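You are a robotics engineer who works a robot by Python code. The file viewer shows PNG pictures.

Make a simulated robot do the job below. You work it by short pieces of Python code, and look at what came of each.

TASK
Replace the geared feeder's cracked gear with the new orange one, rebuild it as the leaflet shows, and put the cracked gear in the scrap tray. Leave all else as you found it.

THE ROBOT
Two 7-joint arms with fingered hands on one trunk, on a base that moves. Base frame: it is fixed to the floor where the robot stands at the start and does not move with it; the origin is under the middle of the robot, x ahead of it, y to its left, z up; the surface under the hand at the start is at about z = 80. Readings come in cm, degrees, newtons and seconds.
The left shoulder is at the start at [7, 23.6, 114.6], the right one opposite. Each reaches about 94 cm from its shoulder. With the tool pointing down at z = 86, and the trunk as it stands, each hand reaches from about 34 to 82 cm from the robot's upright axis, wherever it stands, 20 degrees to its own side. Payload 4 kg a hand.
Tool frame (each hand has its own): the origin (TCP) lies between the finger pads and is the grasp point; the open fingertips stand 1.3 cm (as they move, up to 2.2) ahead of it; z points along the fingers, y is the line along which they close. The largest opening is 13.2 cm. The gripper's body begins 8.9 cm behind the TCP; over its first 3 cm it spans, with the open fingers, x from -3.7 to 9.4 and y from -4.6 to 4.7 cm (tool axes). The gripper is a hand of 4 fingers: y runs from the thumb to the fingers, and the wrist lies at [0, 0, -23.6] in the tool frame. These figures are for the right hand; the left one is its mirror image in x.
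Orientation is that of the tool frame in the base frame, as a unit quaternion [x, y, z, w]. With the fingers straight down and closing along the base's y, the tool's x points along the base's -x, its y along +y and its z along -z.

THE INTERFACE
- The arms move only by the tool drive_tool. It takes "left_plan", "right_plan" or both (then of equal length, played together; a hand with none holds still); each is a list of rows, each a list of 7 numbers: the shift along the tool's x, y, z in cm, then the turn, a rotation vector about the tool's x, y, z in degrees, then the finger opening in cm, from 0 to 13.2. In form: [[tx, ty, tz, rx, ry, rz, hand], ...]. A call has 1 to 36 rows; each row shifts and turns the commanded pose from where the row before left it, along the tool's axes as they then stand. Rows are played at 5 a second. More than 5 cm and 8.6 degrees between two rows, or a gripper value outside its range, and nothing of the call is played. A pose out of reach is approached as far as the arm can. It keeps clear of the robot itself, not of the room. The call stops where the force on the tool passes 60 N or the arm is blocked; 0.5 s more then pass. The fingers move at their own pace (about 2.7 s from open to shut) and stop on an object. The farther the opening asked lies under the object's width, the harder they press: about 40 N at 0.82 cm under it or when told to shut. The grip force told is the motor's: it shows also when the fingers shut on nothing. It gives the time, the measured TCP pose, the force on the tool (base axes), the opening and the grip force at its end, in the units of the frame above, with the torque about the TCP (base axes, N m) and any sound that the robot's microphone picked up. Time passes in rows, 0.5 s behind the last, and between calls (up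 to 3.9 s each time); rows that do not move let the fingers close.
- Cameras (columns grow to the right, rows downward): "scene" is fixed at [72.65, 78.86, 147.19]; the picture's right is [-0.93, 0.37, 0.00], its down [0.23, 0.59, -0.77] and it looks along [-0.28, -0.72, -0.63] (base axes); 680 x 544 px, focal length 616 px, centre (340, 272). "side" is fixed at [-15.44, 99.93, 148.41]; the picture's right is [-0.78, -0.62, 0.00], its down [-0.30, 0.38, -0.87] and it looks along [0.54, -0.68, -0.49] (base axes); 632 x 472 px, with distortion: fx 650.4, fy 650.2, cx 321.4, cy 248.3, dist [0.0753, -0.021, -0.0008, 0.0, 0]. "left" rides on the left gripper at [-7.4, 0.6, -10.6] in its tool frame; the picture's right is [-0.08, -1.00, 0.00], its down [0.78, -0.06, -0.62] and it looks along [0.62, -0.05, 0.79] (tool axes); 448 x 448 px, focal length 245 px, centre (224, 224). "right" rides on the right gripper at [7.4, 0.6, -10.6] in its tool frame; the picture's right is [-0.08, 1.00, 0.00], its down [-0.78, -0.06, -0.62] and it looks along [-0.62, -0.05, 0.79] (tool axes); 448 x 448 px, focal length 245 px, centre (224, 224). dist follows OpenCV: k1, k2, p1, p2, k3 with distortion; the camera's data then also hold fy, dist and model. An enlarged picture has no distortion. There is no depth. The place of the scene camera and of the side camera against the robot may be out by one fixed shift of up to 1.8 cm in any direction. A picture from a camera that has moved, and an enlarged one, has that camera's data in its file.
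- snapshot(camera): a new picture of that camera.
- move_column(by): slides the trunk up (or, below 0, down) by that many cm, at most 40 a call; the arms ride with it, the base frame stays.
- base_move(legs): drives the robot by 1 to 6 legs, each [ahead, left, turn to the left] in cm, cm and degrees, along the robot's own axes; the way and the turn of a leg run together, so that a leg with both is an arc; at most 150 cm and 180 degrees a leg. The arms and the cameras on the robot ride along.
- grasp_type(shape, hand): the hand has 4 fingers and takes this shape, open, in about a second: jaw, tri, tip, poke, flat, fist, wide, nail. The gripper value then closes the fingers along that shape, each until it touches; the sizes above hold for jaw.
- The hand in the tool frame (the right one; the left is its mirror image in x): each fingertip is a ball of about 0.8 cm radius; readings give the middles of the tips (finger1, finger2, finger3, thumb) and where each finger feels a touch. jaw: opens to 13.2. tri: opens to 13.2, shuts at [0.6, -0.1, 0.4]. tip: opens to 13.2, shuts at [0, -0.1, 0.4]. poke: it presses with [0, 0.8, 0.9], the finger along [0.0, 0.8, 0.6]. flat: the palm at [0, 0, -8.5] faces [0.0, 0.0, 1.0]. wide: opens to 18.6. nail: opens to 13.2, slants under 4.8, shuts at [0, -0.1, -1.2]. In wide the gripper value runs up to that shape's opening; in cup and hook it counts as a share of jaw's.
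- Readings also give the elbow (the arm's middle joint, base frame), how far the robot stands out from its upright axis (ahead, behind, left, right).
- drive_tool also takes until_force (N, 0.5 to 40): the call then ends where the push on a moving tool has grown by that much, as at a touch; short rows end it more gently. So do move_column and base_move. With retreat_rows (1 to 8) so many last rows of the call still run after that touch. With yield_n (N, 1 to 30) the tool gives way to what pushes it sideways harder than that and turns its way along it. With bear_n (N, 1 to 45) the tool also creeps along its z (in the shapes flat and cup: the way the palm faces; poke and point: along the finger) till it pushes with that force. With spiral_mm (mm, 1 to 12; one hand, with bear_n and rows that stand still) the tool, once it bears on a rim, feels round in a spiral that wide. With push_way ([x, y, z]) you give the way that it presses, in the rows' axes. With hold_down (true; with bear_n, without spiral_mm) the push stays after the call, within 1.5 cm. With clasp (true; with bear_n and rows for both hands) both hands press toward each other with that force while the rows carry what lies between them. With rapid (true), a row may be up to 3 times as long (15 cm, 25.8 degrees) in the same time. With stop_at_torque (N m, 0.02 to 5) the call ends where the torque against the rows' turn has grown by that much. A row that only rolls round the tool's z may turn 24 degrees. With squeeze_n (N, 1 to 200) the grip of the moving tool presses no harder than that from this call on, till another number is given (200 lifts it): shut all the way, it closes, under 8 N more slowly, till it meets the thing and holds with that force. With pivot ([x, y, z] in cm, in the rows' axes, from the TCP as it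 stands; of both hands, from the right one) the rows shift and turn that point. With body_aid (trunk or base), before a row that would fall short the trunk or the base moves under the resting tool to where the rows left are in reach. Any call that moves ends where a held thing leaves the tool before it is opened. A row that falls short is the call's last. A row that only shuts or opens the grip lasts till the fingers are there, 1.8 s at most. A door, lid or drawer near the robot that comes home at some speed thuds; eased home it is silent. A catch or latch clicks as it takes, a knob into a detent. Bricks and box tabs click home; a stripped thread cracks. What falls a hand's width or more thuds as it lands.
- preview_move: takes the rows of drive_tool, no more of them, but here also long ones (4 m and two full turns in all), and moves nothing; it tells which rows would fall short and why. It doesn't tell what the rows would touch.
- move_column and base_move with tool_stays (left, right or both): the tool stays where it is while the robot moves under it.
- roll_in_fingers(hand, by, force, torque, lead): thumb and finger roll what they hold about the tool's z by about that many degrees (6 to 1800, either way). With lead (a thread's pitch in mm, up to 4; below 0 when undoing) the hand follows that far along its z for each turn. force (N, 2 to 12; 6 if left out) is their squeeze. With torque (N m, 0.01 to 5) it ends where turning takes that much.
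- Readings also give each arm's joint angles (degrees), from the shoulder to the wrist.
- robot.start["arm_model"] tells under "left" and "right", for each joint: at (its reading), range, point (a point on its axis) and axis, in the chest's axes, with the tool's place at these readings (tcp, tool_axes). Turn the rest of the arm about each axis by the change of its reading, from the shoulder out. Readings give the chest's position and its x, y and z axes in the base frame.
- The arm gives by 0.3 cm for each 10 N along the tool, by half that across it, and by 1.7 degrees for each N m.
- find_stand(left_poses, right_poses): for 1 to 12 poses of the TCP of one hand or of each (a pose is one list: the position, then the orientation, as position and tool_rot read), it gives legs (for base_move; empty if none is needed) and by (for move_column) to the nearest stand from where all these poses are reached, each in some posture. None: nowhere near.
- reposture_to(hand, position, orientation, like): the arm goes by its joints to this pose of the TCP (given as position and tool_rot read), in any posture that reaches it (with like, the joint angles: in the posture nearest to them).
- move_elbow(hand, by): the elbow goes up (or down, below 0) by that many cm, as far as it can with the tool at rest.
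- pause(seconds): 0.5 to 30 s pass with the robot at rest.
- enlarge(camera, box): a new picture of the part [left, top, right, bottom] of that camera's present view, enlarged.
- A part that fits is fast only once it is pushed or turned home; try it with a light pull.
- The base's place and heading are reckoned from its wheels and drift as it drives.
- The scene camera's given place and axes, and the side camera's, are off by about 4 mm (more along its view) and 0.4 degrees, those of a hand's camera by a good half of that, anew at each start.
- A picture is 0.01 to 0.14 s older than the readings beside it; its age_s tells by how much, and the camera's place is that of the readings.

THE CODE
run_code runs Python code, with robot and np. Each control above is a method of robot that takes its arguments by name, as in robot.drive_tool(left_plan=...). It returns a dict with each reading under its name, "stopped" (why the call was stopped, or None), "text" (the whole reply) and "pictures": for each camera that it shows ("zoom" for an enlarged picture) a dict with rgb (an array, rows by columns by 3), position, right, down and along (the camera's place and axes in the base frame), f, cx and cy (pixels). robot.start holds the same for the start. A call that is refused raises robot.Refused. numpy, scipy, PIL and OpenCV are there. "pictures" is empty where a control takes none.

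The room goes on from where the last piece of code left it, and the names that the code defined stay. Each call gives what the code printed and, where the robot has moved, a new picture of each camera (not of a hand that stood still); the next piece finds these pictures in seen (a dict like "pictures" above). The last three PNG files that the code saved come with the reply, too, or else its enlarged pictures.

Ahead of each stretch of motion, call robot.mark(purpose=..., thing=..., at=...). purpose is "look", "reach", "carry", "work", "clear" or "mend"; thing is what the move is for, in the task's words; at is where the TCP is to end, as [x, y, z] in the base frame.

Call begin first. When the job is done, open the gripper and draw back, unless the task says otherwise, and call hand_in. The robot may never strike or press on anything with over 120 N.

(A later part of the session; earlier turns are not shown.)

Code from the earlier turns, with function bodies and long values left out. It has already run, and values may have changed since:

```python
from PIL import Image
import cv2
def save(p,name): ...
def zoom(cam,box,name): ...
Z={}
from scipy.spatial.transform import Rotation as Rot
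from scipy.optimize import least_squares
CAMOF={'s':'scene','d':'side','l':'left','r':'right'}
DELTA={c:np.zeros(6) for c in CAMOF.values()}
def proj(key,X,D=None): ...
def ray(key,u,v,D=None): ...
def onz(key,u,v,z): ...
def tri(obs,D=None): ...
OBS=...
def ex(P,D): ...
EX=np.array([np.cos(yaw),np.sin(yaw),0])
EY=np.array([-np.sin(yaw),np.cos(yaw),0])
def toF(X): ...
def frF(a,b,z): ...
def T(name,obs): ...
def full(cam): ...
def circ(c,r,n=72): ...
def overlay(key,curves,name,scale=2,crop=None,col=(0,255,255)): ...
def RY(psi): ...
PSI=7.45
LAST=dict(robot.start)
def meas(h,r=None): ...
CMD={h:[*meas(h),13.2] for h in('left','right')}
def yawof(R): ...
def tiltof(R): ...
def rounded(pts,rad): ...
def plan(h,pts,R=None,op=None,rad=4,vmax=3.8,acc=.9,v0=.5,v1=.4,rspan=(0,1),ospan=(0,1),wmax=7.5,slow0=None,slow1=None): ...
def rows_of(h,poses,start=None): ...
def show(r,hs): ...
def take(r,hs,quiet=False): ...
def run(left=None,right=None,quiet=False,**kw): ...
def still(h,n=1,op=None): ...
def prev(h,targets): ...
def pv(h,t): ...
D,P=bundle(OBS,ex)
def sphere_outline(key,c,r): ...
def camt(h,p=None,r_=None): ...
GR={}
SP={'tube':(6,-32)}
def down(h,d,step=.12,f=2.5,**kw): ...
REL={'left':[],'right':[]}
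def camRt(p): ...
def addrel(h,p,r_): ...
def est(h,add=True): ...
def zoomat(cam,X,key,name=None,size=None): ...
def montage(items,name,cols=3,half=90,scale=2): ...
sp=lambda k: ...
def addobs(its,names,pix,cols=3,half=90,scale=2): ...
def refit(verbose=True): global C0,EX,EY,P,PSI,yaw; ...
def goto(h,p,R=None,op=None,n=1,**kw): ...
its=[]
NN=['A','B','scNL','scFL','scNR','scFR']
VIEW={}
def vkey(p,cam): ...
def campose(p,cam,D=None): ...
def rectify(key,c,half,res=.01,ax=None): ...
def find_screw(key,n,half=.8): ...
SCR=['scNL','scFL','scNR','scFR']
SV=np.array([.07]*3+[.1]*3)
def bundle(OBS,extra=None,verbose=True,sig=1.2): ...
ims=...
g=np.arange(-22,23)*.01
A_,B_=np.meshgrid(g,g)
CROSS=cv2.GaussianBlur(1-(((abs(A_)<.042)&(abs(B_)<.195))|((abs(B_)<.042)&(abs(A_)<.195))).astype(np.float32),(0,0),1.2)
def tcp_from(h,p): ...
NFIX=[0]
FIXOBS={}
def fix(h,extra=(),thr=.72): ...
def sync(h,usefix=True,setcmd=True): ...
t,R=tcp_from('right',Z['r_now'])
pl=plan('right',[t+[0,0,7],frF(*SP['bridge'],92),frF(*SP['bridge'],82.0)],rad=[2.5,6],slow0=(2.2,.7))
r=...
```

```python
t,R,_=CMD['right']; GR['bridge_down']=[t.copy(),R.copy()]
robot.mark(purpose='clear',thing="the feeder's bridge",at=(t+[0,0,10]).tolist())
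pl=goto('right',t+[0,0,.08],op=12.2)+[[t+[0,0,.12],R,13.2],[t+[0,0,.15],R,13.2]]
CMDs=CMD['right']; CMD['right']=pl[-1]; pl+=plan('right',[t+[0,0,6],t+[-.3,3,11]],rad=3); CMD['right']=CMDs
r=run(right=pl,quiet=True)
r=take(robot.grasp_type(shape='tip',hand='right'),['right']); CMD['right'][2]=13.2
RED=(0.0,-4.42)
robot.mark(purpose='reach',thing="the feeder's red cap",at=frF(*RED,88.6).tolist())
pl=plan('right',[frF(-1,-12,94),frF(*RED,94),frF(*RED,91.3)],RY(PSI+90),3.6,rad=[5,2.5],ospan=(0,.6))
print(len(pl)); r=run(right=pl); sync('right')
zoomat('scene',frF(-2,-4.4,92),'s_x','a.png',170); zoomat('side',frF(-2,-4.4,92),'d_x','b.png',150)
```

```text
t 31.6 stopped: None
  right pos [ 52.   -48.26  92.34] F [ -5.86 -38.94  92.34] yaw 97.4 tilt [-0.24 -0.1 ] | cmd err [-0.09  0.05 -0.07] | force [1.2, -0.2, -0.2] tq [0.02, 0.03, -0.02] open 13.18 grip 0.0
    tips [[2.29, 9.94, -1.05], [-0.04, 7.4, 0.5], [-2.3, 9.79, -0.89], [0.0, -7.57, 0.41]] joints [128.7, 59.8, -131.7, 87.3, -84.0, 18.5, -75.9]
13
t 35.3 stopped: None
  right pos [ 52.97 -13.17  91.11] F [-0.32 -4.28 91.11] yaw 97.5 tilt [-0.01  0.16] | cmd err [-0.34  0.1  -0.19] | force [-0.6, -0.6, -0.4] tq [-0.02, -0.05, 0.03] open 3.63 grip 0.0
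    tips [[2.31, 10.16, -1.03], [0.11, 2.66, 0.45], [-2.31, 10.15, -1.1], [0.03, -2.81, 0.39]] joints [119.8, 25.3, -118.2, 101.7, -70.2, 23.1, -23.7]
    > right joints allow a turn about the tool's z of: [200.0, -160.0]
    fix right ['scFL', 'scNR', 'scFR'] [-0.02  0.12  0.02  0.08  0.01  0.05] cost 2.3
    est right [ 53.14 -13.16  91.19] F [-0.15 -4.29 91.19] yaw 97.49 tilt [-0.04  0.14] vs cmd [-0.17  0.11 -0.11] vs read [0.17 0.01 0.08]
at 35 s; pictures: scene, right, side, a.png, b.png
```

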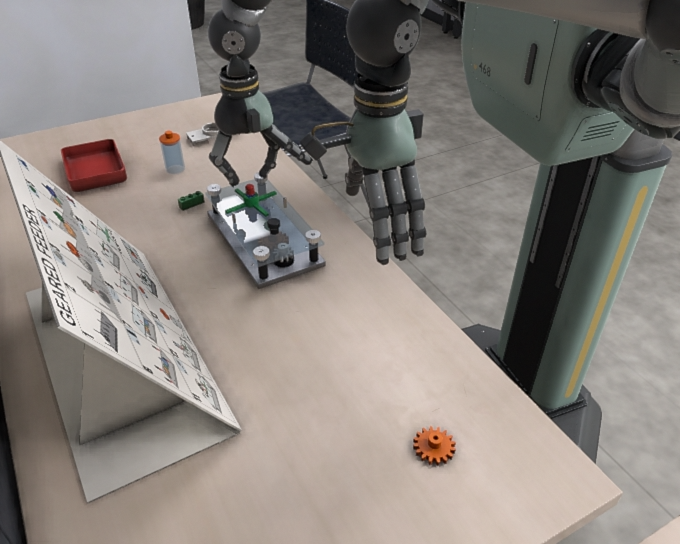

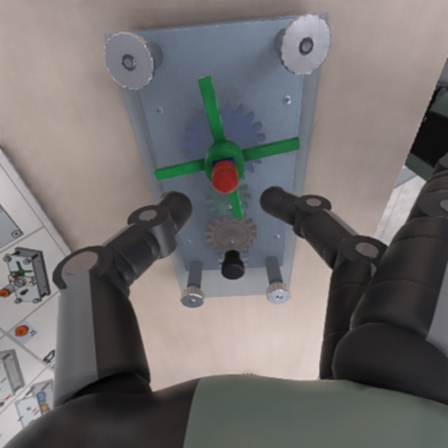

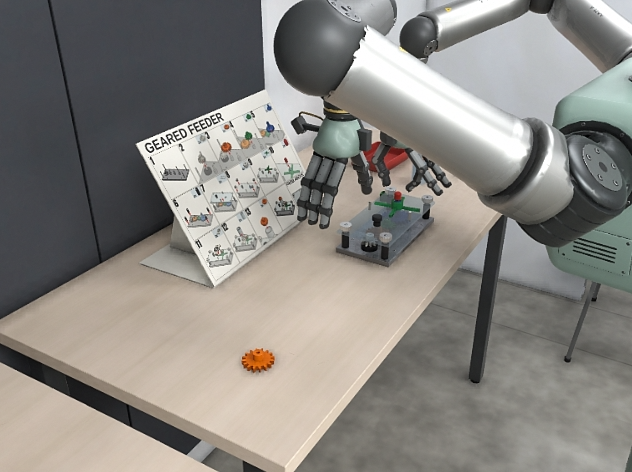

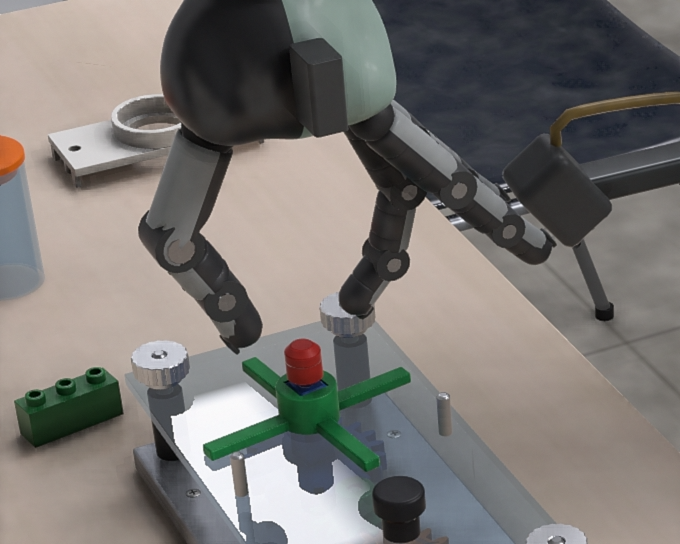

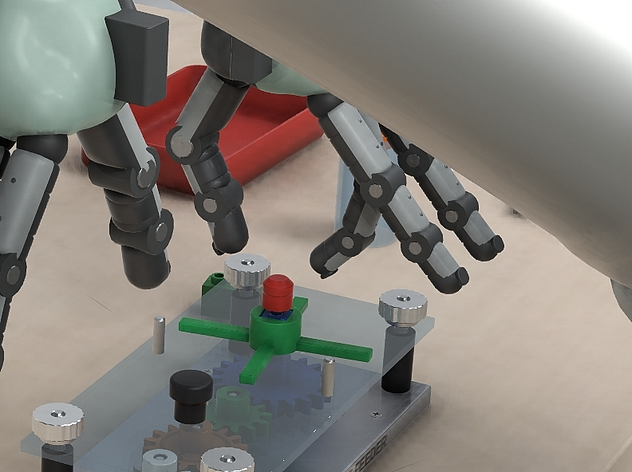

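```python
zoomat('scene',frF(0,-4.4,89),'s6',None); zoomat('side',frF(0,-4.4,89),'d6',None); zoomat('right',frF(0,-4.4,87.5),'r9',None)
t,R,_=CMD['right']
def tipc(k,h='right',pose=None):
    t,R=pose or CMD[h][:2]
    return [sphere_outline(k,t+R@np.array(x),r_) for x,r_ in zip(LAST[h+'_fingertips'],(.8,.8,.8,.9))]
cv=[circ(frF(0,-4.45,89.05),.5),circ(frF(0,-4.45,88.7),.8),circ(frF(0,-4.45,87.45),.8),circ(frF(0,-4.45,87.0),1.3),circ(frF(0,-4.45,85.3),1.3)]
overlay('s6',cv+tipc('s6'),'a.png',3,(170,80,520,420)); overlay('d6',cv+tipc('d6'),'b.png',3,(150,70,480,380)); overlay('r9',cv,'c.png',2)
```

```text
at 35 s; pictures: a.png, b.png, c.png
```

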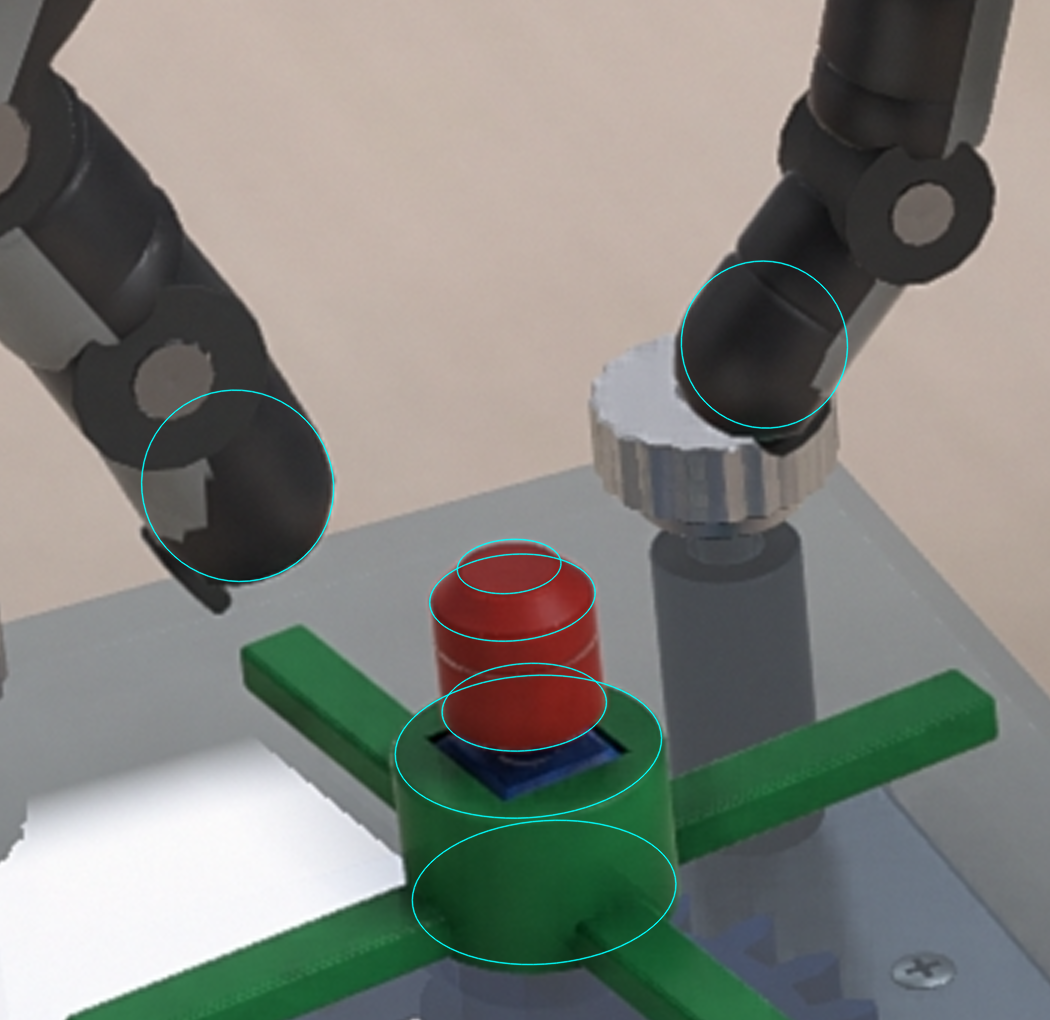

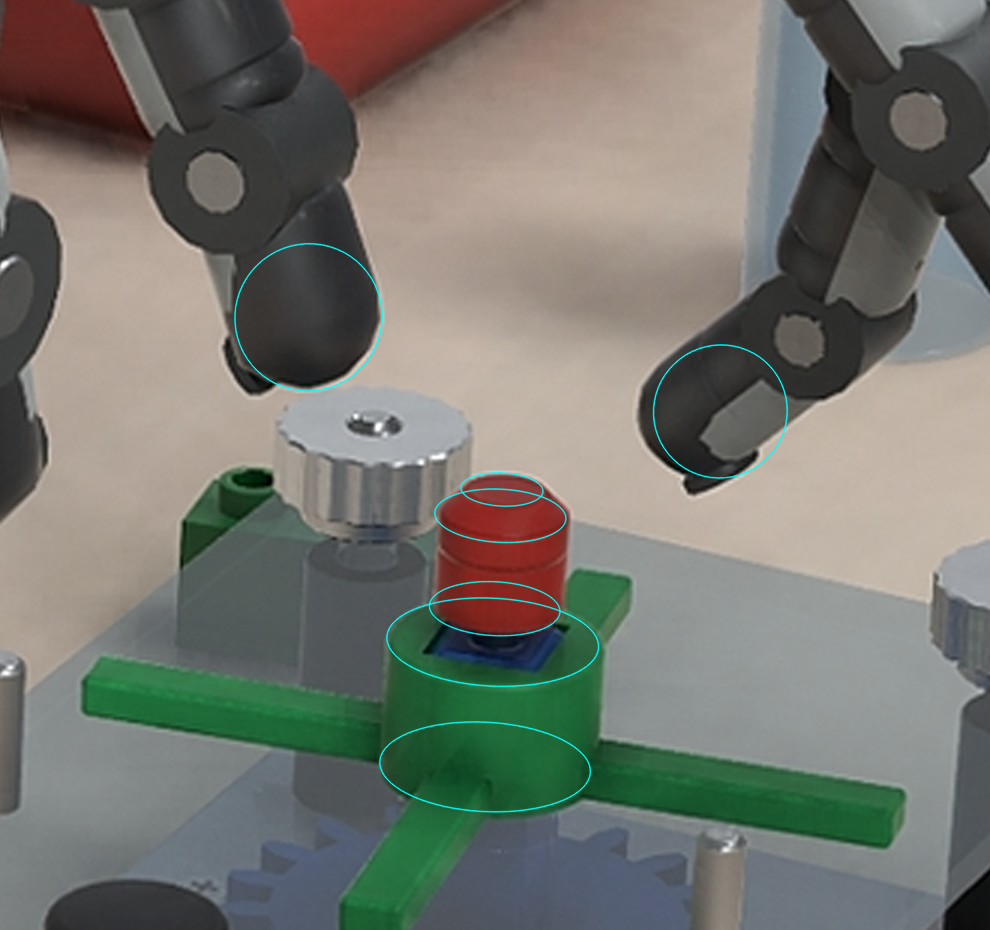

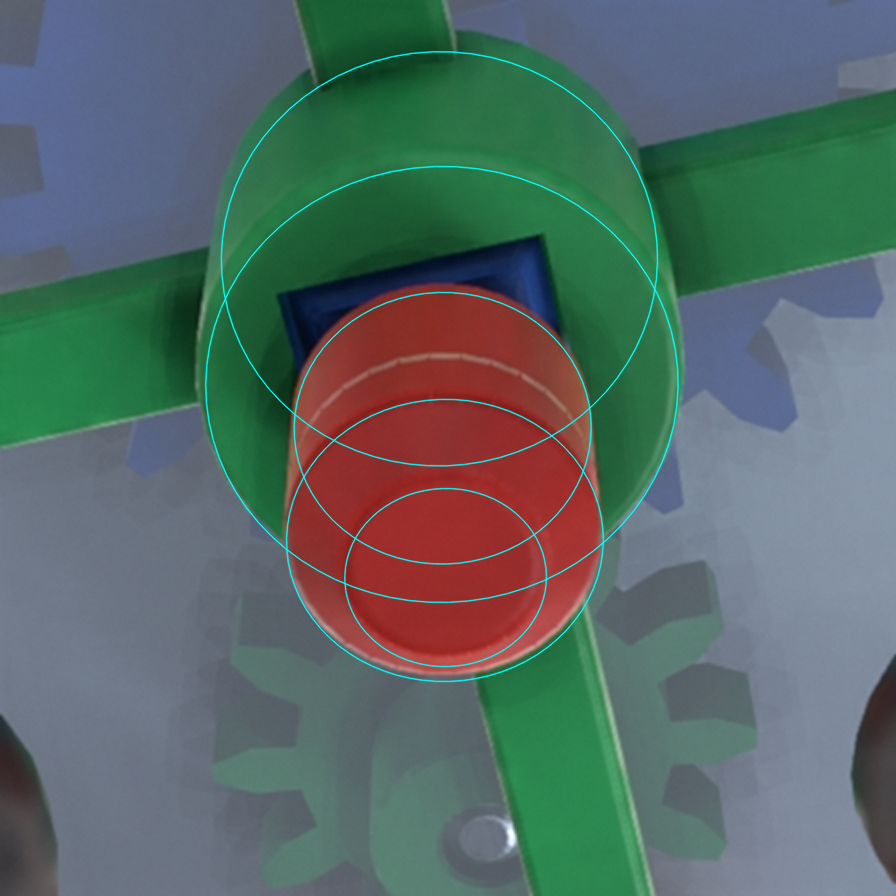

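```python
RED=(0.0,-4.5)
tgt=frF(*RED,88.6)
pl=plan('right',[frF(*RED,90),tgt],RY(PSI+90),2.8,rad=.5,v0=.6,v1=.3)
r=run(right=pl); sync('right')
t=CMD['right'][0]; e=tgt-t; print('err',e)
pl=(goto('right',tgt,RY(PSI+90)) if np.abs(e).max()>.07 else [])
pl+=[[*(pl[-1][:2] if pl else CMD['right'][:2]),0.5]]
r=run(right=pl,squeeze_n=15); sync('right')
zoomat('scene',frF(0,-4.4,88.5),'s_x','a.png'); zoomat('right',frF(0,-4.5,88),'r_red0','b.png',110)
```

```text
t 36.3 stopped: None
  right pos [ 53.35 -13.32  88.66] F [ 0.03 -4.48 88.66] yaw 97.5 tilt [-0.01  0.16] | cmd err [0.03 0.03 0.06] | force [-0.3, 0.0, -0.7] tq [0.03, 0.04, 0.01] open 2.62 grip 0.1
    tips [[2.26, 9.82, -0.8], [0.01, 1.92, 0.38], [-2.32, 9.9, -0.92], [-0.04, -2.22, 0.24]] joints [117.8, 24.9, -120.3, 101.5, -67.4, 20.9, -23.4]
    > right joints allow a turn about the tool's z of: [200.0, -160.0]
    fix right ['scFL', 'scNR', 'scFR'] [ 0.04 -0.06 -0.07 -0.02 -0.03  0.02] cost 1.5
    est right [ 53.39 -13.44  88.58] F [ 0.06 -4.6  88.58] yaw 97.47 tilt [-0.01  0.03] vs cmd [ 0.07 -0.09 -0.02] vs read [ 0.04 -0.12 -0.08]
err [-0.07  0.09  0.02]
t 38.0 stopped: None
  right pos [ 53.3  -13.48  88.58] F [-0.04 -4.63 88.58] yaw 97.5 tilt [-0.01  0.16] | cmd err [-0.02 -0.13 -0.02] | force [-1.3, -2.1, 0.0] tq [-0.01, 0.05, 0.03] open 1.37 grip 14.6
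    tips [[2.34, 9.03, -0.2], [-0.03, 1.33, 0.52], [-2.26, 8.64, 0.09], [0.02, -1.27, 0.15]] joints [117.8, 24.9, -120.4, 101.5, -67.4, 20.9, -23.5]
    > right_touch: [-, [-0.08, 0.84, 0.45], -, [-0.03, -0.74, 0.19]]
    > right joints allow a turn about the tool's z of: [200.0, -160.0]
    fix right ['scFL', 'scNR', 'scFR'] [ 0.01 -0.   -0.03 -0.01  0.   -0.01] cost 0.2
    est right [ 53.34 -13.53  88.54] F [-0.   -4.68 88.54] yaw 97.52 tilt [-0.07  0.05] vs cmd [ 0.02 -0.18 -0.06] vs read [ 0.04 -0.05 -0.04]
at 38 s; pictures: scene, right, side, a.png, b.png
```

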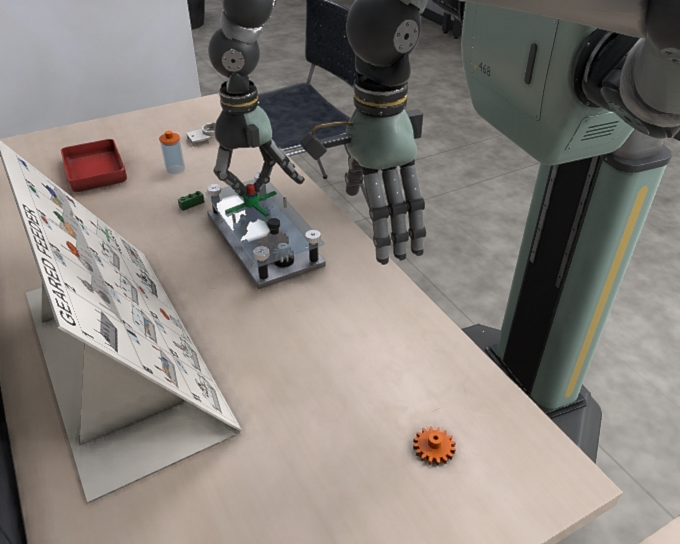

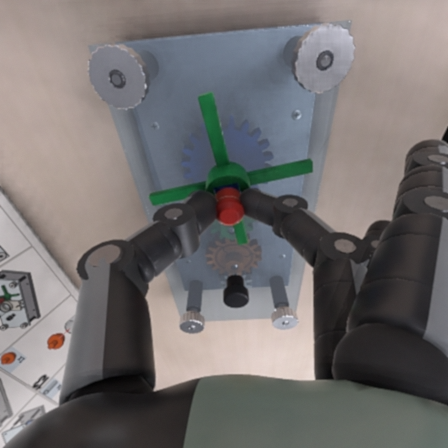

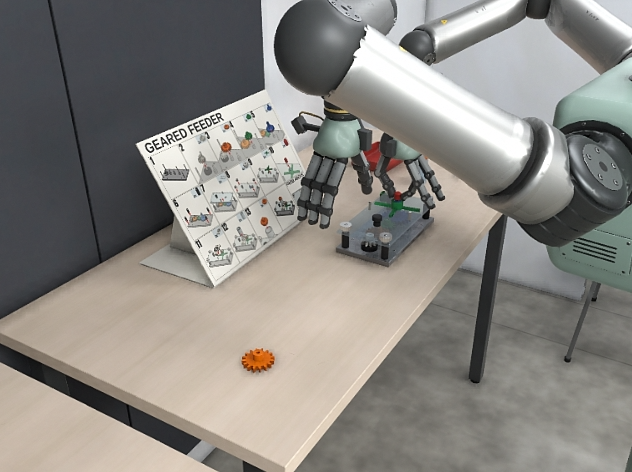

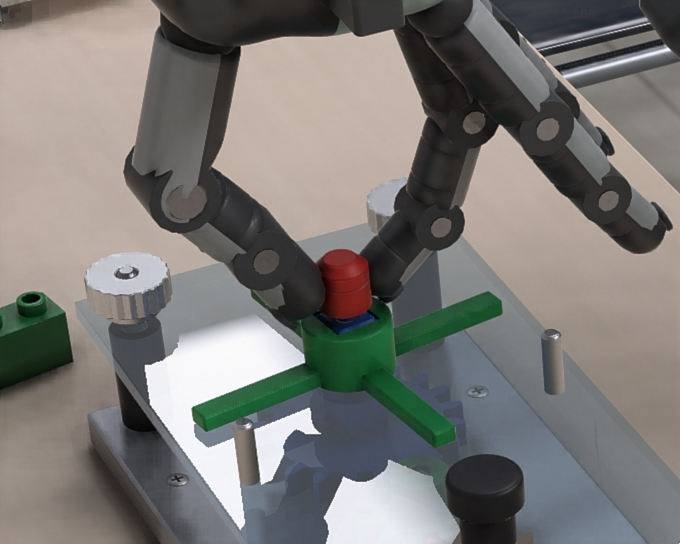

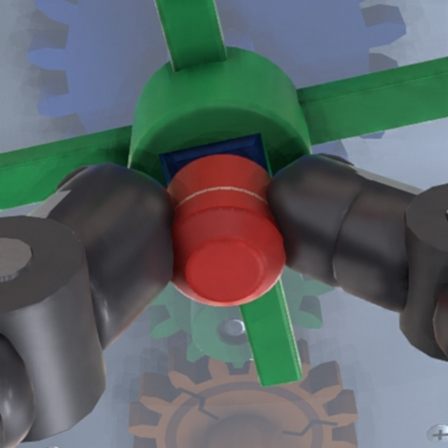

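```python
t,R,_=CMD['right']; GR['red']=[t.copy(),R.copy()]
SP['red']=(2.5,-24)
robot.mark(purpose='carry',thing="the feeder's red cap",at=frF(*SP['red'],81.5).tolist())
pl=plan('right',[t+[0,0,4.2],frF(*SP['red'],91.5),frF(*SP['red'],82.2)],rad=[1.8,4],slow0=(1.6,.35),v0=.25)
print(len(pl)); r=run(right=pl)
Z['s_x']=zoom('scene',[150,110,300,230],'a.png'); zoomat('right',CMD['right'][0]-[0,0,.5],'r_x','b.png',110)
zoomat('scene',frF(0,-4.5,87.5),'s7','c.png')
```

```text
16
t 42.3 stopped: None
  right pos [ 58.39 -32.23  82.39] F [  2.56 -23.88  82.39] yaw 97.5 tilt [ 0.11 -0.4 ] | cmd err [0.05 0.12 0.19] | force [0.7, 0.3, 0.4] tq [0.0, -0.05, 0.03] open 1.15 grip 6.8
    tips [[2.28, 7.77, 0.33], [-0.03, 1.33, 0.52], [-2.26, 8.84, -0.2], [0.0, -1.42, 0.28]] joints [111.0, 41.1, -126.6, 87.6, -68.3, 16.1, -53.0]
    > right_touch: [-, [-0.13, 0.93, 0.51], -, [-0.11, -0.66, 0.38]]
    > right joints allow a turn about the tool's z of: [230.0, -120.0]
    > heard: pop
at 42 s; pictures: scene, right, side, a.png, b.png, c.png
```

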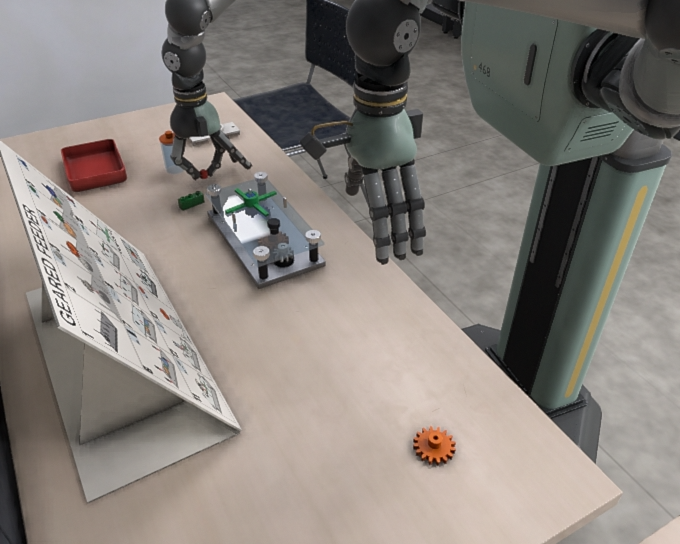

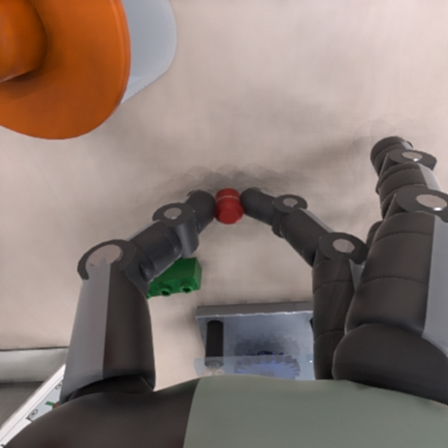

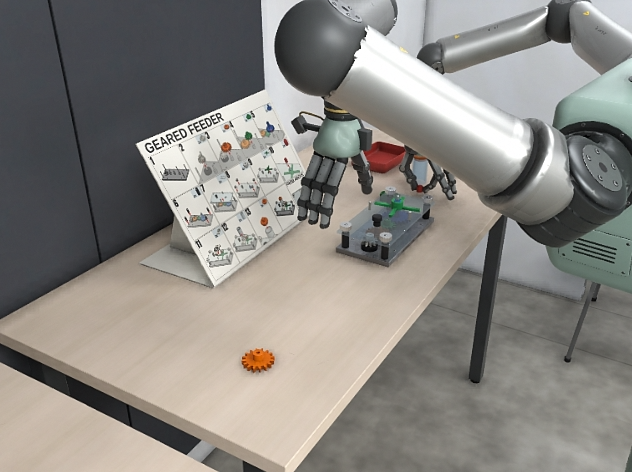

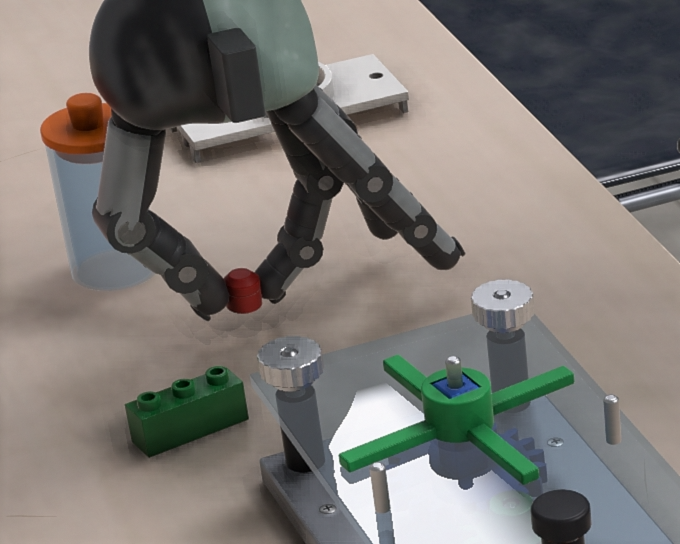

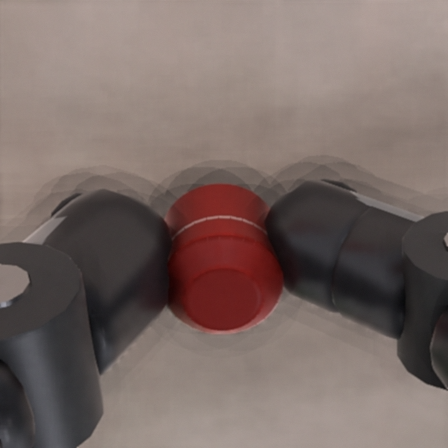

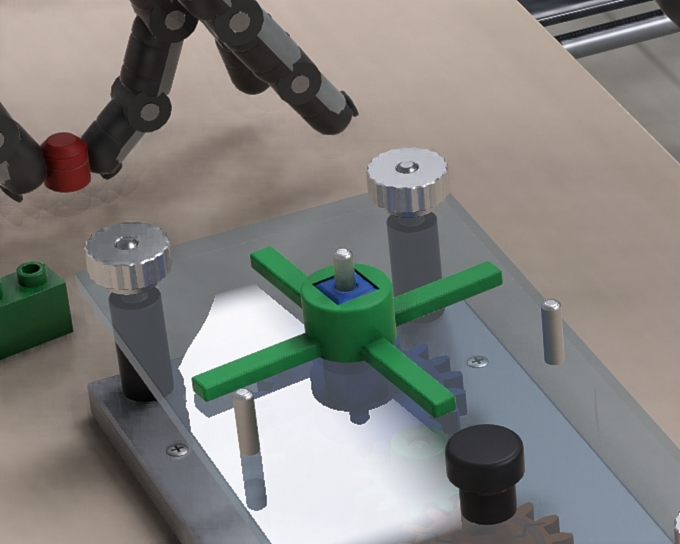

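```python
r=down('right',1.3,.13,1.5)
t,R,_=CMD['right']; GR['red_down']=[t.copy(),R.copy()]
zoomat('scene',t,'s_y','a.png')
robot.mark(purpose='clear',thing="the feeder's red cap",at=(t+[0,0,4]).tolist())
r=run(right=goto('right',t+[0,0,.04],op=1.7)+[[t+[0,0,.08],R,2.3],[t+[0,0,.15],R,3.0]])
zoomat('scene',t,'s_red','b.png'); zoomat('right',t-[0,0,.7],'r_red','c.png',110)
```

```text
t 44.8 stopped: stopped in row 10 (right hand): the force on the tool changed by as much as was asked; the commanded pose now lies on the row's line, as far along as the tool got
  right pos [ 58.55 -32.17  81.54] F [  2.73 -23.84  81.54] yaw 97.5 tilt [ 0.1  -0.24] | cmd err [0.21 0.18 0.64] | force [-0.3, 0.4, -0.3] tq [-0.03, -0.02, 0.0] open 1.2 grip 9.4
    tips [[2.28, 7.77, 0.33], [-0.03, 1.33, 0.52], [-2.26, 8.84, -0.2], [0.0, -1.42, 0.28]] joints [109.8, 40.9, -126.6, 87.3, -67.4, 15.5, -52.8]
    > right_touch: [-, [-0.15, 0.88, 0.45], -, [-0.1, -0.71, 0.24]]
    > right joints allow a turn about the tool's z of: [230.0, -120.0]
    > stopped in row 10 (right hand): the force on the tool changed by as much as was asked; the commanded pose now lies on the row's line, as far along as the tool got
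    est right [ 58.44 -32.16  81.54] F [  2.62 -23.82  81.54] yaw 97.70 tilt [ 0.1  -0.25] vs cmd [0.1  0.19 0.64] vs read [-0.11  0.01  0.  ]
t 46.5 stopped: None
  right pos [ 58.37 -32.    81.6 ] F [  2.57 -23.65  81.6 ] yaw 97.5 tilt [ 0.1  -0.24] | cmd err [-0.07  0.16 -0.09] | force [0.1, 0.3, 0.6] tq [-0.01, -0.02, -0.01] open 2.98 grip 0.0
    tips [[2.34, 9.93, -0.86], [-0.01, 2.28, 0.55], [-2.38, 10.09, -1.1], [-0.1, -2.45, 0.2]] joints [110.0, 41.0, -126.5, 87.5, -67.6, 15.4, -52.7]
    > right joints allow a turn about the tool's z of: [230.0, -120.0]
at 47 s; pictures: scene, right, side, a.png, b.png, c.png
```

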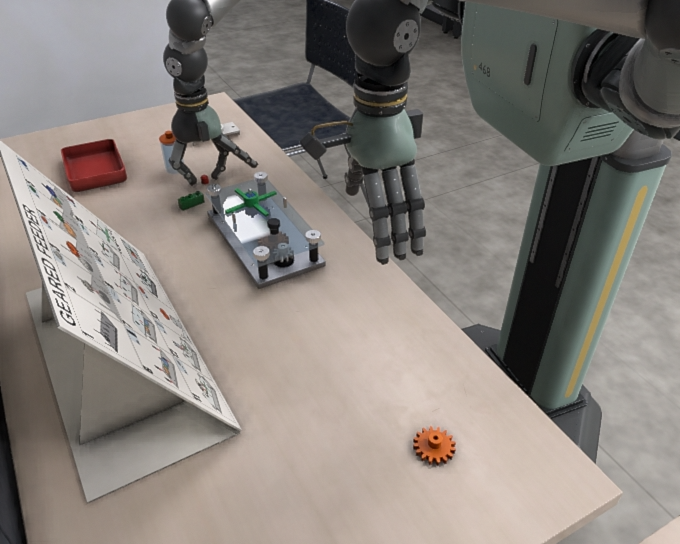

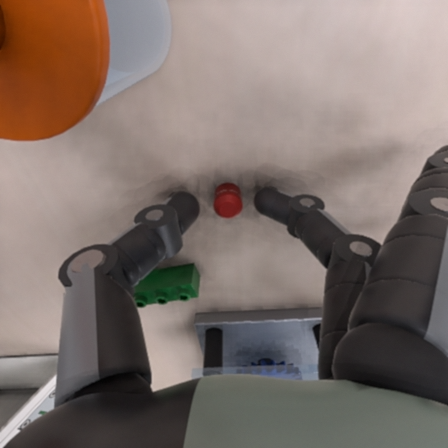

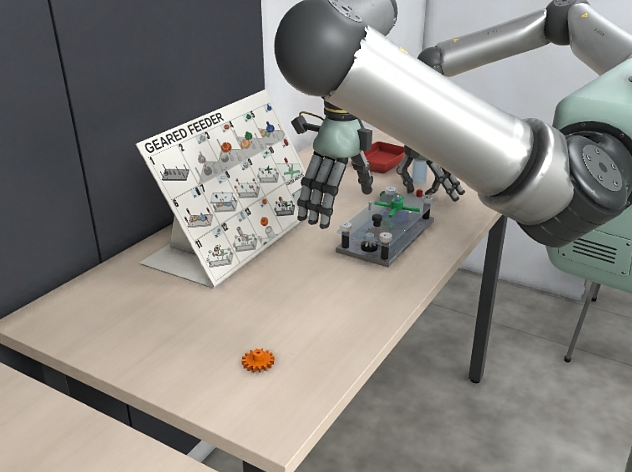

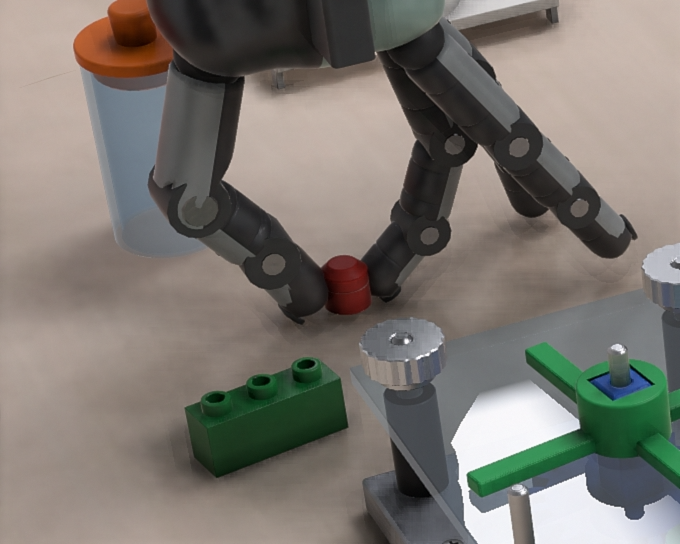

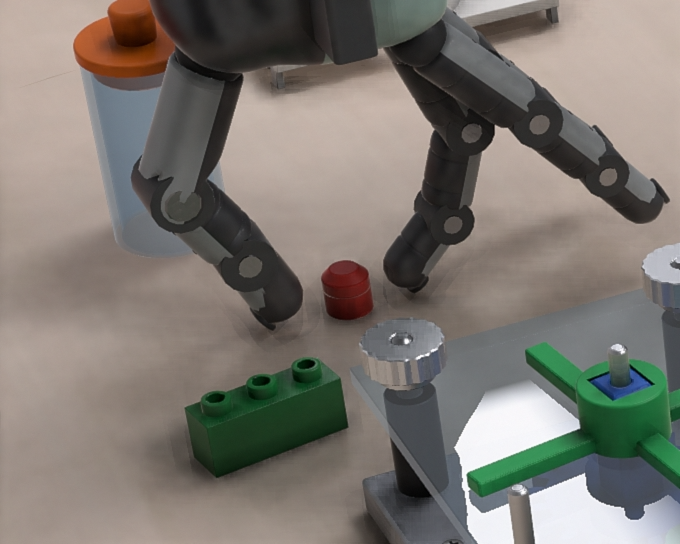

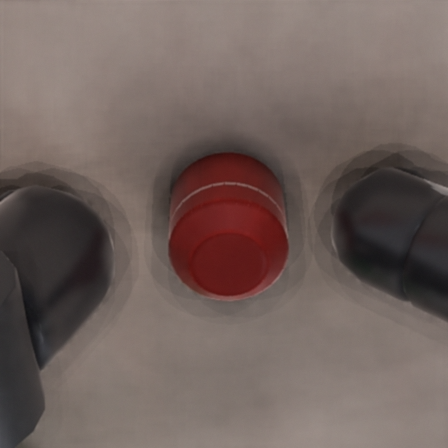

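```python
t=CMD['right'][0]
tgt=frF(0,-4.5,87.08)
robot.mark(purpose='reach',thing="the feeder's green rotor",at=tgt.tolist())
pl=plan('right',[np.r_[t[:2],91.5],frF(0,-4.5,92.2),frF(0,-4.5,89.6)],RY(64),4.2,rad=[3.5,2.3],rspan=(.3,.9),ospan=(0,.5))
r=run(right=pl); sync('right')
pl=plan('right',[frF(0,-4.5,88.5),tgt],RY(64),3.8,rad=.5,v0=.6,v1=.3)
r=run(right=pl); sync('right',setcmd=False)
zoomat('scene',frF(0,-4.4,87.5),'s_x','a.png'); zoomat('right',frF(0,-4.5,87),'r_x','b.png',130)
```

```text
t 49.3 stopped: None
  right pos [ 53.43 -13.42  89.68] F [ 0.1  -4.59 89.68] yaw 63.8 tilt [-0.16  0.04] | cmd err [ 0.11 -0.07  0.08] | force [0.1, 0.2, -0.4] tq [0.0, 0.0, -0.02] open 4.2 grip 0.0
    tips [[2.34, 9.93, -0.86], [0.06, 3.0, 0.52], [-2.33, 10.33, -1.15], [0.05, -3.15, 0.3]] joints [118.6, 25.0, -119.5, 101.4, -68.7, 21.9, 10.1]
    > right joints allow a turn about the tool's z of: [160.0, -190.0]
    fix right ['scNL', 'scFL', 'scNR', 'scFR'] [-0.1  -0.09 -0.08 -0.13  0.05  0.05] cost 4.1
    est right [ 53.33 -13.42  89.6 ] F [ 0.   -4.58 89.6 ] yaw 63.72 tilt [-0.12 -0.1 ] vs cmd [ 0.01 -0.08 -0.  ] vs read [-0.1  -0.   -0.08]
t 50.3 stopped: None
  right pos [ 53.18 -13.17  87.21] F [-0.11 -4.31 87.21] yaw 64.4 tilt [0.11 0.47] | cmd err [-0.14  0.18  0.13] | force [0.0, -0.6, 0.0] tq [-0.03, 0.0, -0.01] open 3.79 grip 0.1
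    tips [[2.33, 9.96, -0.92], [-0.04, 2.75, 0.56], [-2.33, 10.33, -1.15], [0.06, -2.81, 0.31]] joints [115.9, 25.2, -120.0, 101.7, -66.9, 19.2, 10.0]
    > right joints allow a turn about the tool's z of: [160.0, -190.0]
    fix right ['scFL', 'scNR', 'scFR'] [-0.06 -0.   -0.05 -0.05  0.04  0.01] cost 1.4
    est right [ 53.21 -13.23  87.1 ] F [-0.09 -4.37 87.1 ] yaw 64.29 tilt [-0.    0.47] vs cmd [-0.11  0.11  0.02] vs read [ 0.03 -0.06 -0.11]
at 50 s; pictures: scene, right, side, a.png, b.png
```

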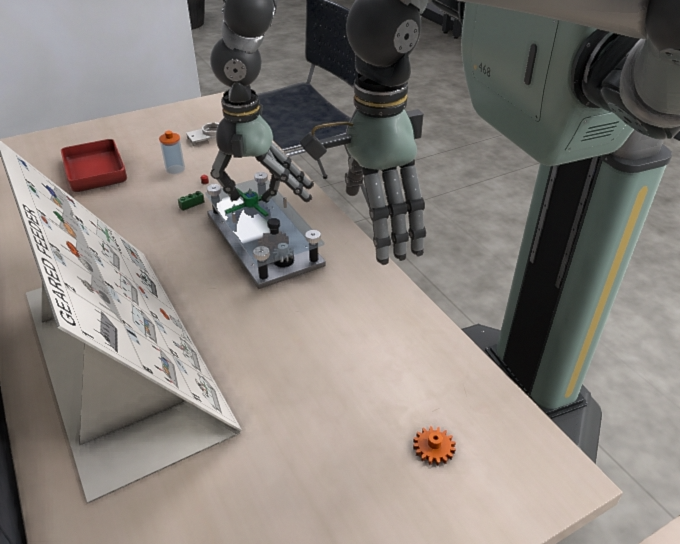

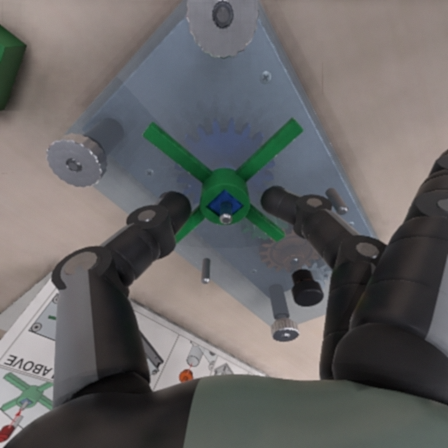

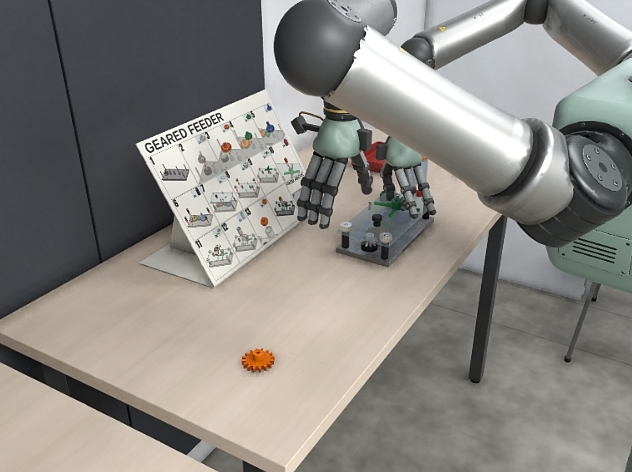

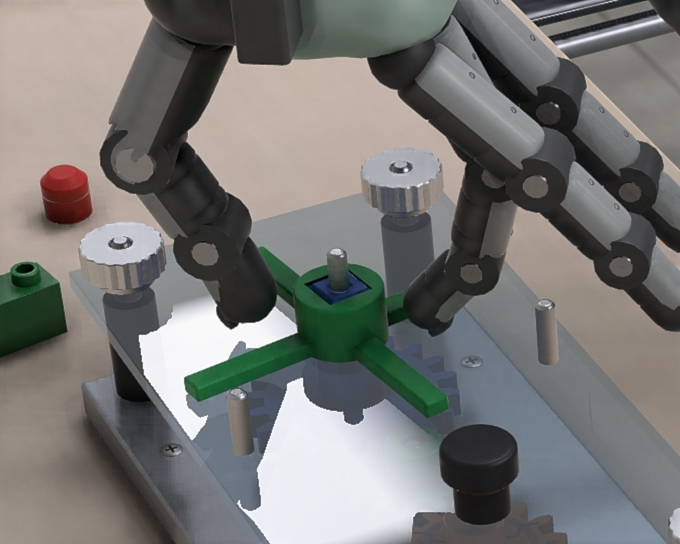

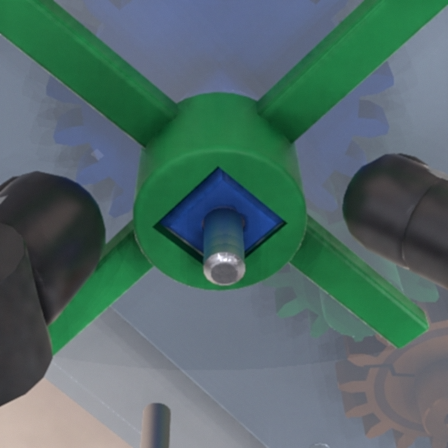

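```python
zoomat('right',frF(0,-4.5,87),'r_rot0',None)
r=run(right=still('right',1,1.8),squeeze_n=10); t,R=sync('right',setcmd=False)
GR['rotor']=[t.copy(),R.copy()]; zoomat('right',frF(0,-4.5,87),'r_rot1','a.png',130)
SP['rotor']=(-4.5,-32.8)
t=CMD['right'][0]
robot.mark(purpose='carry',thing="the feeder's green rotor",at=frF(*SP['rotor'],81.85).tolist())
pl=plan('right',[t+[0,0,6.2],frF(*SP['rotor'],91.5),frF(*SP['rotor'],82.5)],rad=[2.5,5],slow0=(2.2,.6),v0=.3)
print(len(pl)); r=run(right=pl)
if not r['stopped']: r=down('right',1.1,.13,1.5)
zoomat('scene',CMD['right'][0],'s_x','b.png',150); zoomat('right',CMD['right'][0],'r_x','c.png',130)
```

```text
t 52.3 stopped: None
  right pos [ 53.24 -13.26  87.03] F [-0.07 -4.4  87.03] yaw 64.4 tilt [0.11 0.47] | cmd err [-0.08  0.09 -0.05] | force [0.0, 0.9, 0.4] tq [0.0, 0.03, 0.0] open 2.31 grip 4.1
    tips [[2.24, 8.51, 0.15], [-0.02, 1.71, 0.51], [-2.31, 7.77, 0.33], [-0.01, -1.97, 0.26]] joints [115.9, 25.3, -120.1, 101.7, -66.8, 19.1, 9.9]
    > left_mean force: [-0.03, 0.11, -0.12]
    > right_mean force: [-0.17, 0.35, 0.17]
    > right_touch: [-, [-0.18, 1.37, 0.61], -, [0.07, -1.36, 0.38]]
    > right joints allow a turn about the tool's z of: [160.0, -190.0]
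    fix right ['scFL', 'scNR', 'scFR'] [-0.02  0.03 -0.05 -0.05  0.02 -0.02] cost 1.0
    est right [ 53.24 -13.34  87.06] F [-0.08 -4.49 87.06] yaw 64.30 tilt [0.02 0.5 ] vs cmd [-0.08  0.   -0.02] vs read [ 0.   -0.08  0.03]
18
t 57.1 stopped: None
  right pos [ 52.47 -41.75  82.41] F [ -4.55 -32.55  82.41] yaw 64.4 tilt [0.14 0.63] | cmd err [-0.08  0.24 -0.09] | force [0.1, 0.1, -0.5] tq [0.01, -0.01, 0.0] open 2.32 grip 4.6
    tips [[2.35, 8.48, 0.01], [-0.09, 1.86, 0.49], [-2.27, 8.39, 0.15], [-0.01, -1.97, 0.26]] joints [116.5, 57.4, -130.7, 95.0, -70.5, 12.6, -29.5]
    > right_touch: [-, [-0.17, 1.28, 0.59], -, [0.07, -1.29, 0.38]]
    > right joints allow a turn about the tool's z of: [200.0, -140.0]
t 59.0 stopped: stopped in row 7 (right hand): the force on the tool changed by as much as was asked; the commanded pose now lies on the row's line, as far along as the tool got
  right pos [ 52.69 -41.74  81.89] F [ -4.33 -32.57  81.89] yaw 64.4 tilt [0.14 0.63] | cmd err [0.14 0.25 0.49] | force [-0.5, -0.2, 0.9] tq [0.02, 0.03, -0.02] open 2.22 grip 5.1
    tips [[2.33, 8.27, 0.17], [-0.09, 1.86, 0.49], [-2.29, 8.3, 0.02], [-0.01, -1.97, 0.26]] joints [115.6, 57.1, -130.6, 94.3, -69.9, 12.5, -29.7]
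    > right_touch: [-, [-0.04, 1.39, 0.6], -, [0.04, -1.39, 0.51]]
    > right joints allow a turn about the tool's z of: [200.0, -140.0]
    > stopped in row 7 (right hand): the force on the tool changed by as much as was asked; the commanded pose now lies on the row's line, as far along as the tool got
    est right [ 52.65 -41.77  81.95] F [ -4.37 -32.6   81.95] yaw 64.31 tilt [0.14 0.58] vs cmd [0.1  0.22 0.55] vs read [-0.04 -0.03  0.06]
at 59 s; pictures: scene, right, side, a.png, b.png, c.png
```

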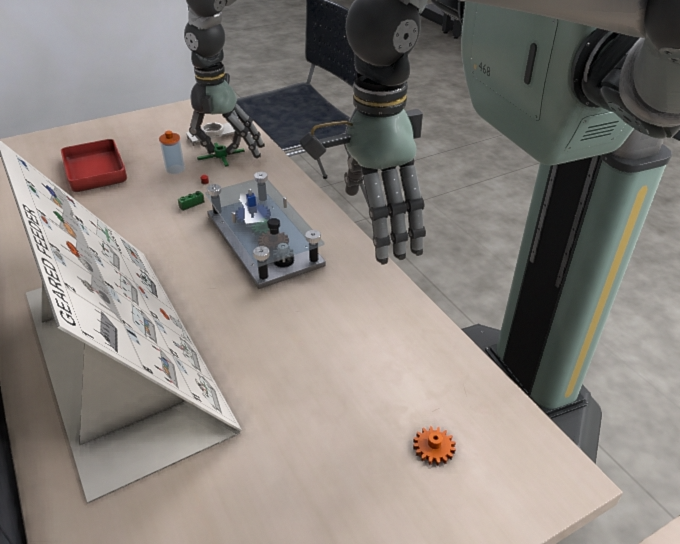

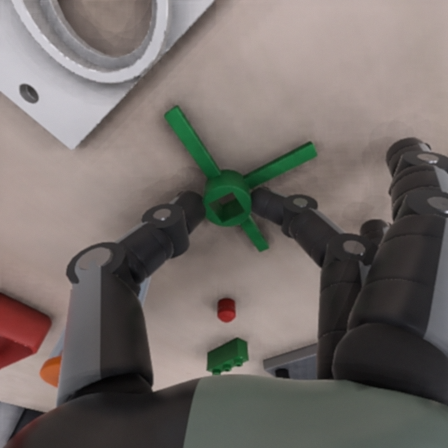

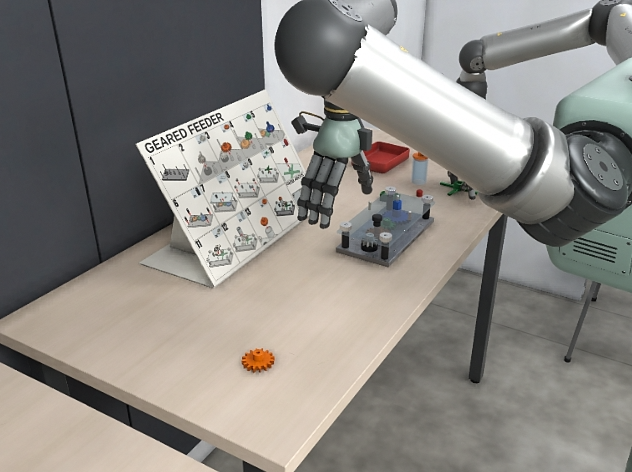

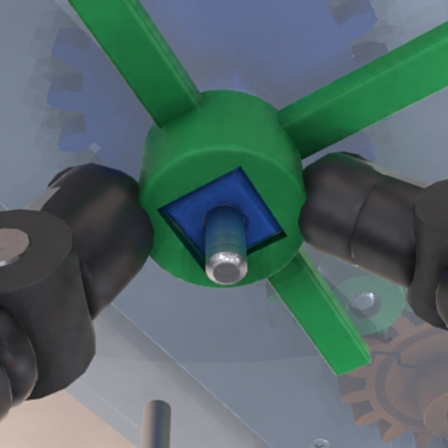

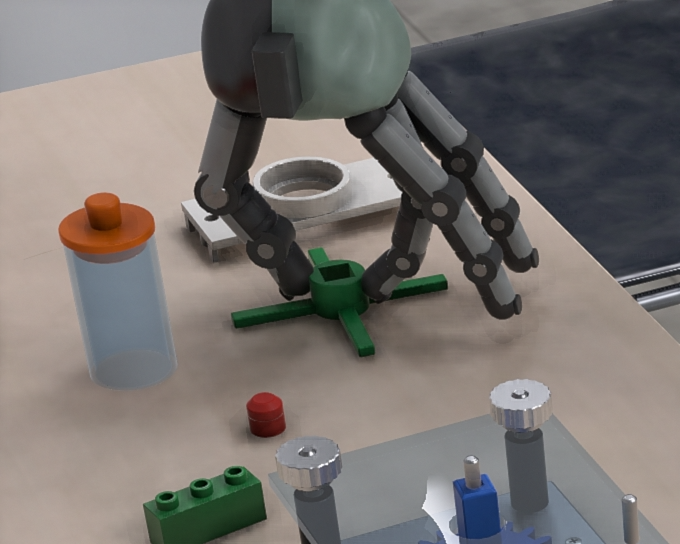

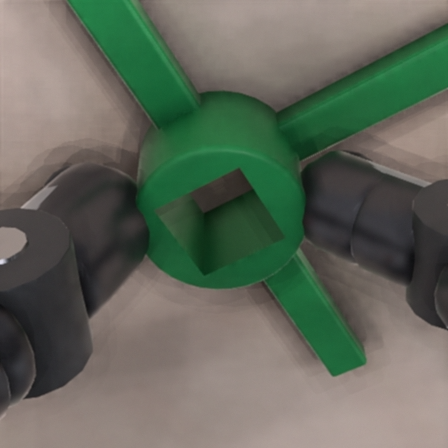

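```python
def sync(h,usefix=True,setcmd=True,gain=.5):
    n=fix(h) if usefix else 0
    t,R=est(h); m,Rm=meas(h)
    if n<2: t=(t+m)/2
    d=t-CMD[h][0]
    if setcmd:
        CMD[h][0]=t.copy(); CMD[h][1]=CMD[h][1]@Rot.from_rotvec(gain*Rot.from_matrix(CMD[h][1].T@R).as_rotvec()).as_matrix()
    print('    est',h,t,'F',toF(t),'yaw %.2f'%yawof(R),'tilt',tiltof(R),'vs cmd',d,'vs read',t-m)
    return t,R
def chain(h,first,*a,**k):
    keep=CMD[h]; CMD[h]=first[-1]; out=list(first)+plan(h,*a,**k); CMD[h]=keep; return out
t,R,_=CMD['right']; GR['rotor_down']=[t.copy(),R.copy()]
robot.mark(purpose='clear',thing="the feeder's green rotor",at=(t+[0,0,3]).tolist())
r=run(right=[[t,R,3.0],[t+[0,0,.05],R,3.8]],quiet=True)
zoomat('right',t-[0,0,1],'r_rotT',None,200); zoomat('scene',t-[0,0,1],'s_rotT',None)
NUT={k:toF(P[k])[:2] for k in 'ABCD'}
robot.mark(purpose='reach',thing="the feeder's near right thumb nut",at=frF(*NUT['D'],86.85).tolist())
pl=plan('right',[np.r_[t[:2],90.5],frF(*NUT['D'],91.5),frF(*NUT['D'],88.6)],RY(150),3.9,rad=[3.5,2.3],rspan=(.12,.93),wmax=8.3)
print(len(pl)); r=run(right=pl); sync('right')
zoomat('scene',P['D'],'s_x','a.png'); zoomat('right',P['D'],'r_x','b.png',130); zoomat('side',P['D'],'d_x','c.png')
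```

```text
16
t 64.6 stopped: None
  right pos [ 49.61 -20.16  88.51] F [ -4.57 -10.77  88.51] yaw 150.0 tilt [ 0.05 -0.25] | cmd err [ 0.02 -0.02 -0.09] | force [0.8, 0.4, -0.5] tq [-0.01, -0.01, 0.03] open 3.89 grip 0.1
    tips [[2.34, 10.28, -1.17], [-0.06, 2.76, 0.69], [-2.23, 10.3, -1.28], [0.02, -2.84, 0.31]] joints [121.8, 36.5, -123.4, 112.5, -68.5, 17.9, -78.1]
    > right joints allow a turn about the tool's z of: [250.0, -100.0]
    fix right ['scNR', 'scFR'] [ 0.12 -0.06  0.11 -0.   -0.08 -0.01] cost 4.0
    est right [ 49.68 -20.34  88.66] F [ -4.52 -10.96  88.66] yaw 150.05 tilt [-0.14 -0.18] vs cmd [ 0.09 -0.19  0.06] vs read [ 0.07 -0.18  0.15]
at 65 s; pictures: scene, right, side, a.png, b.png, c.png
```

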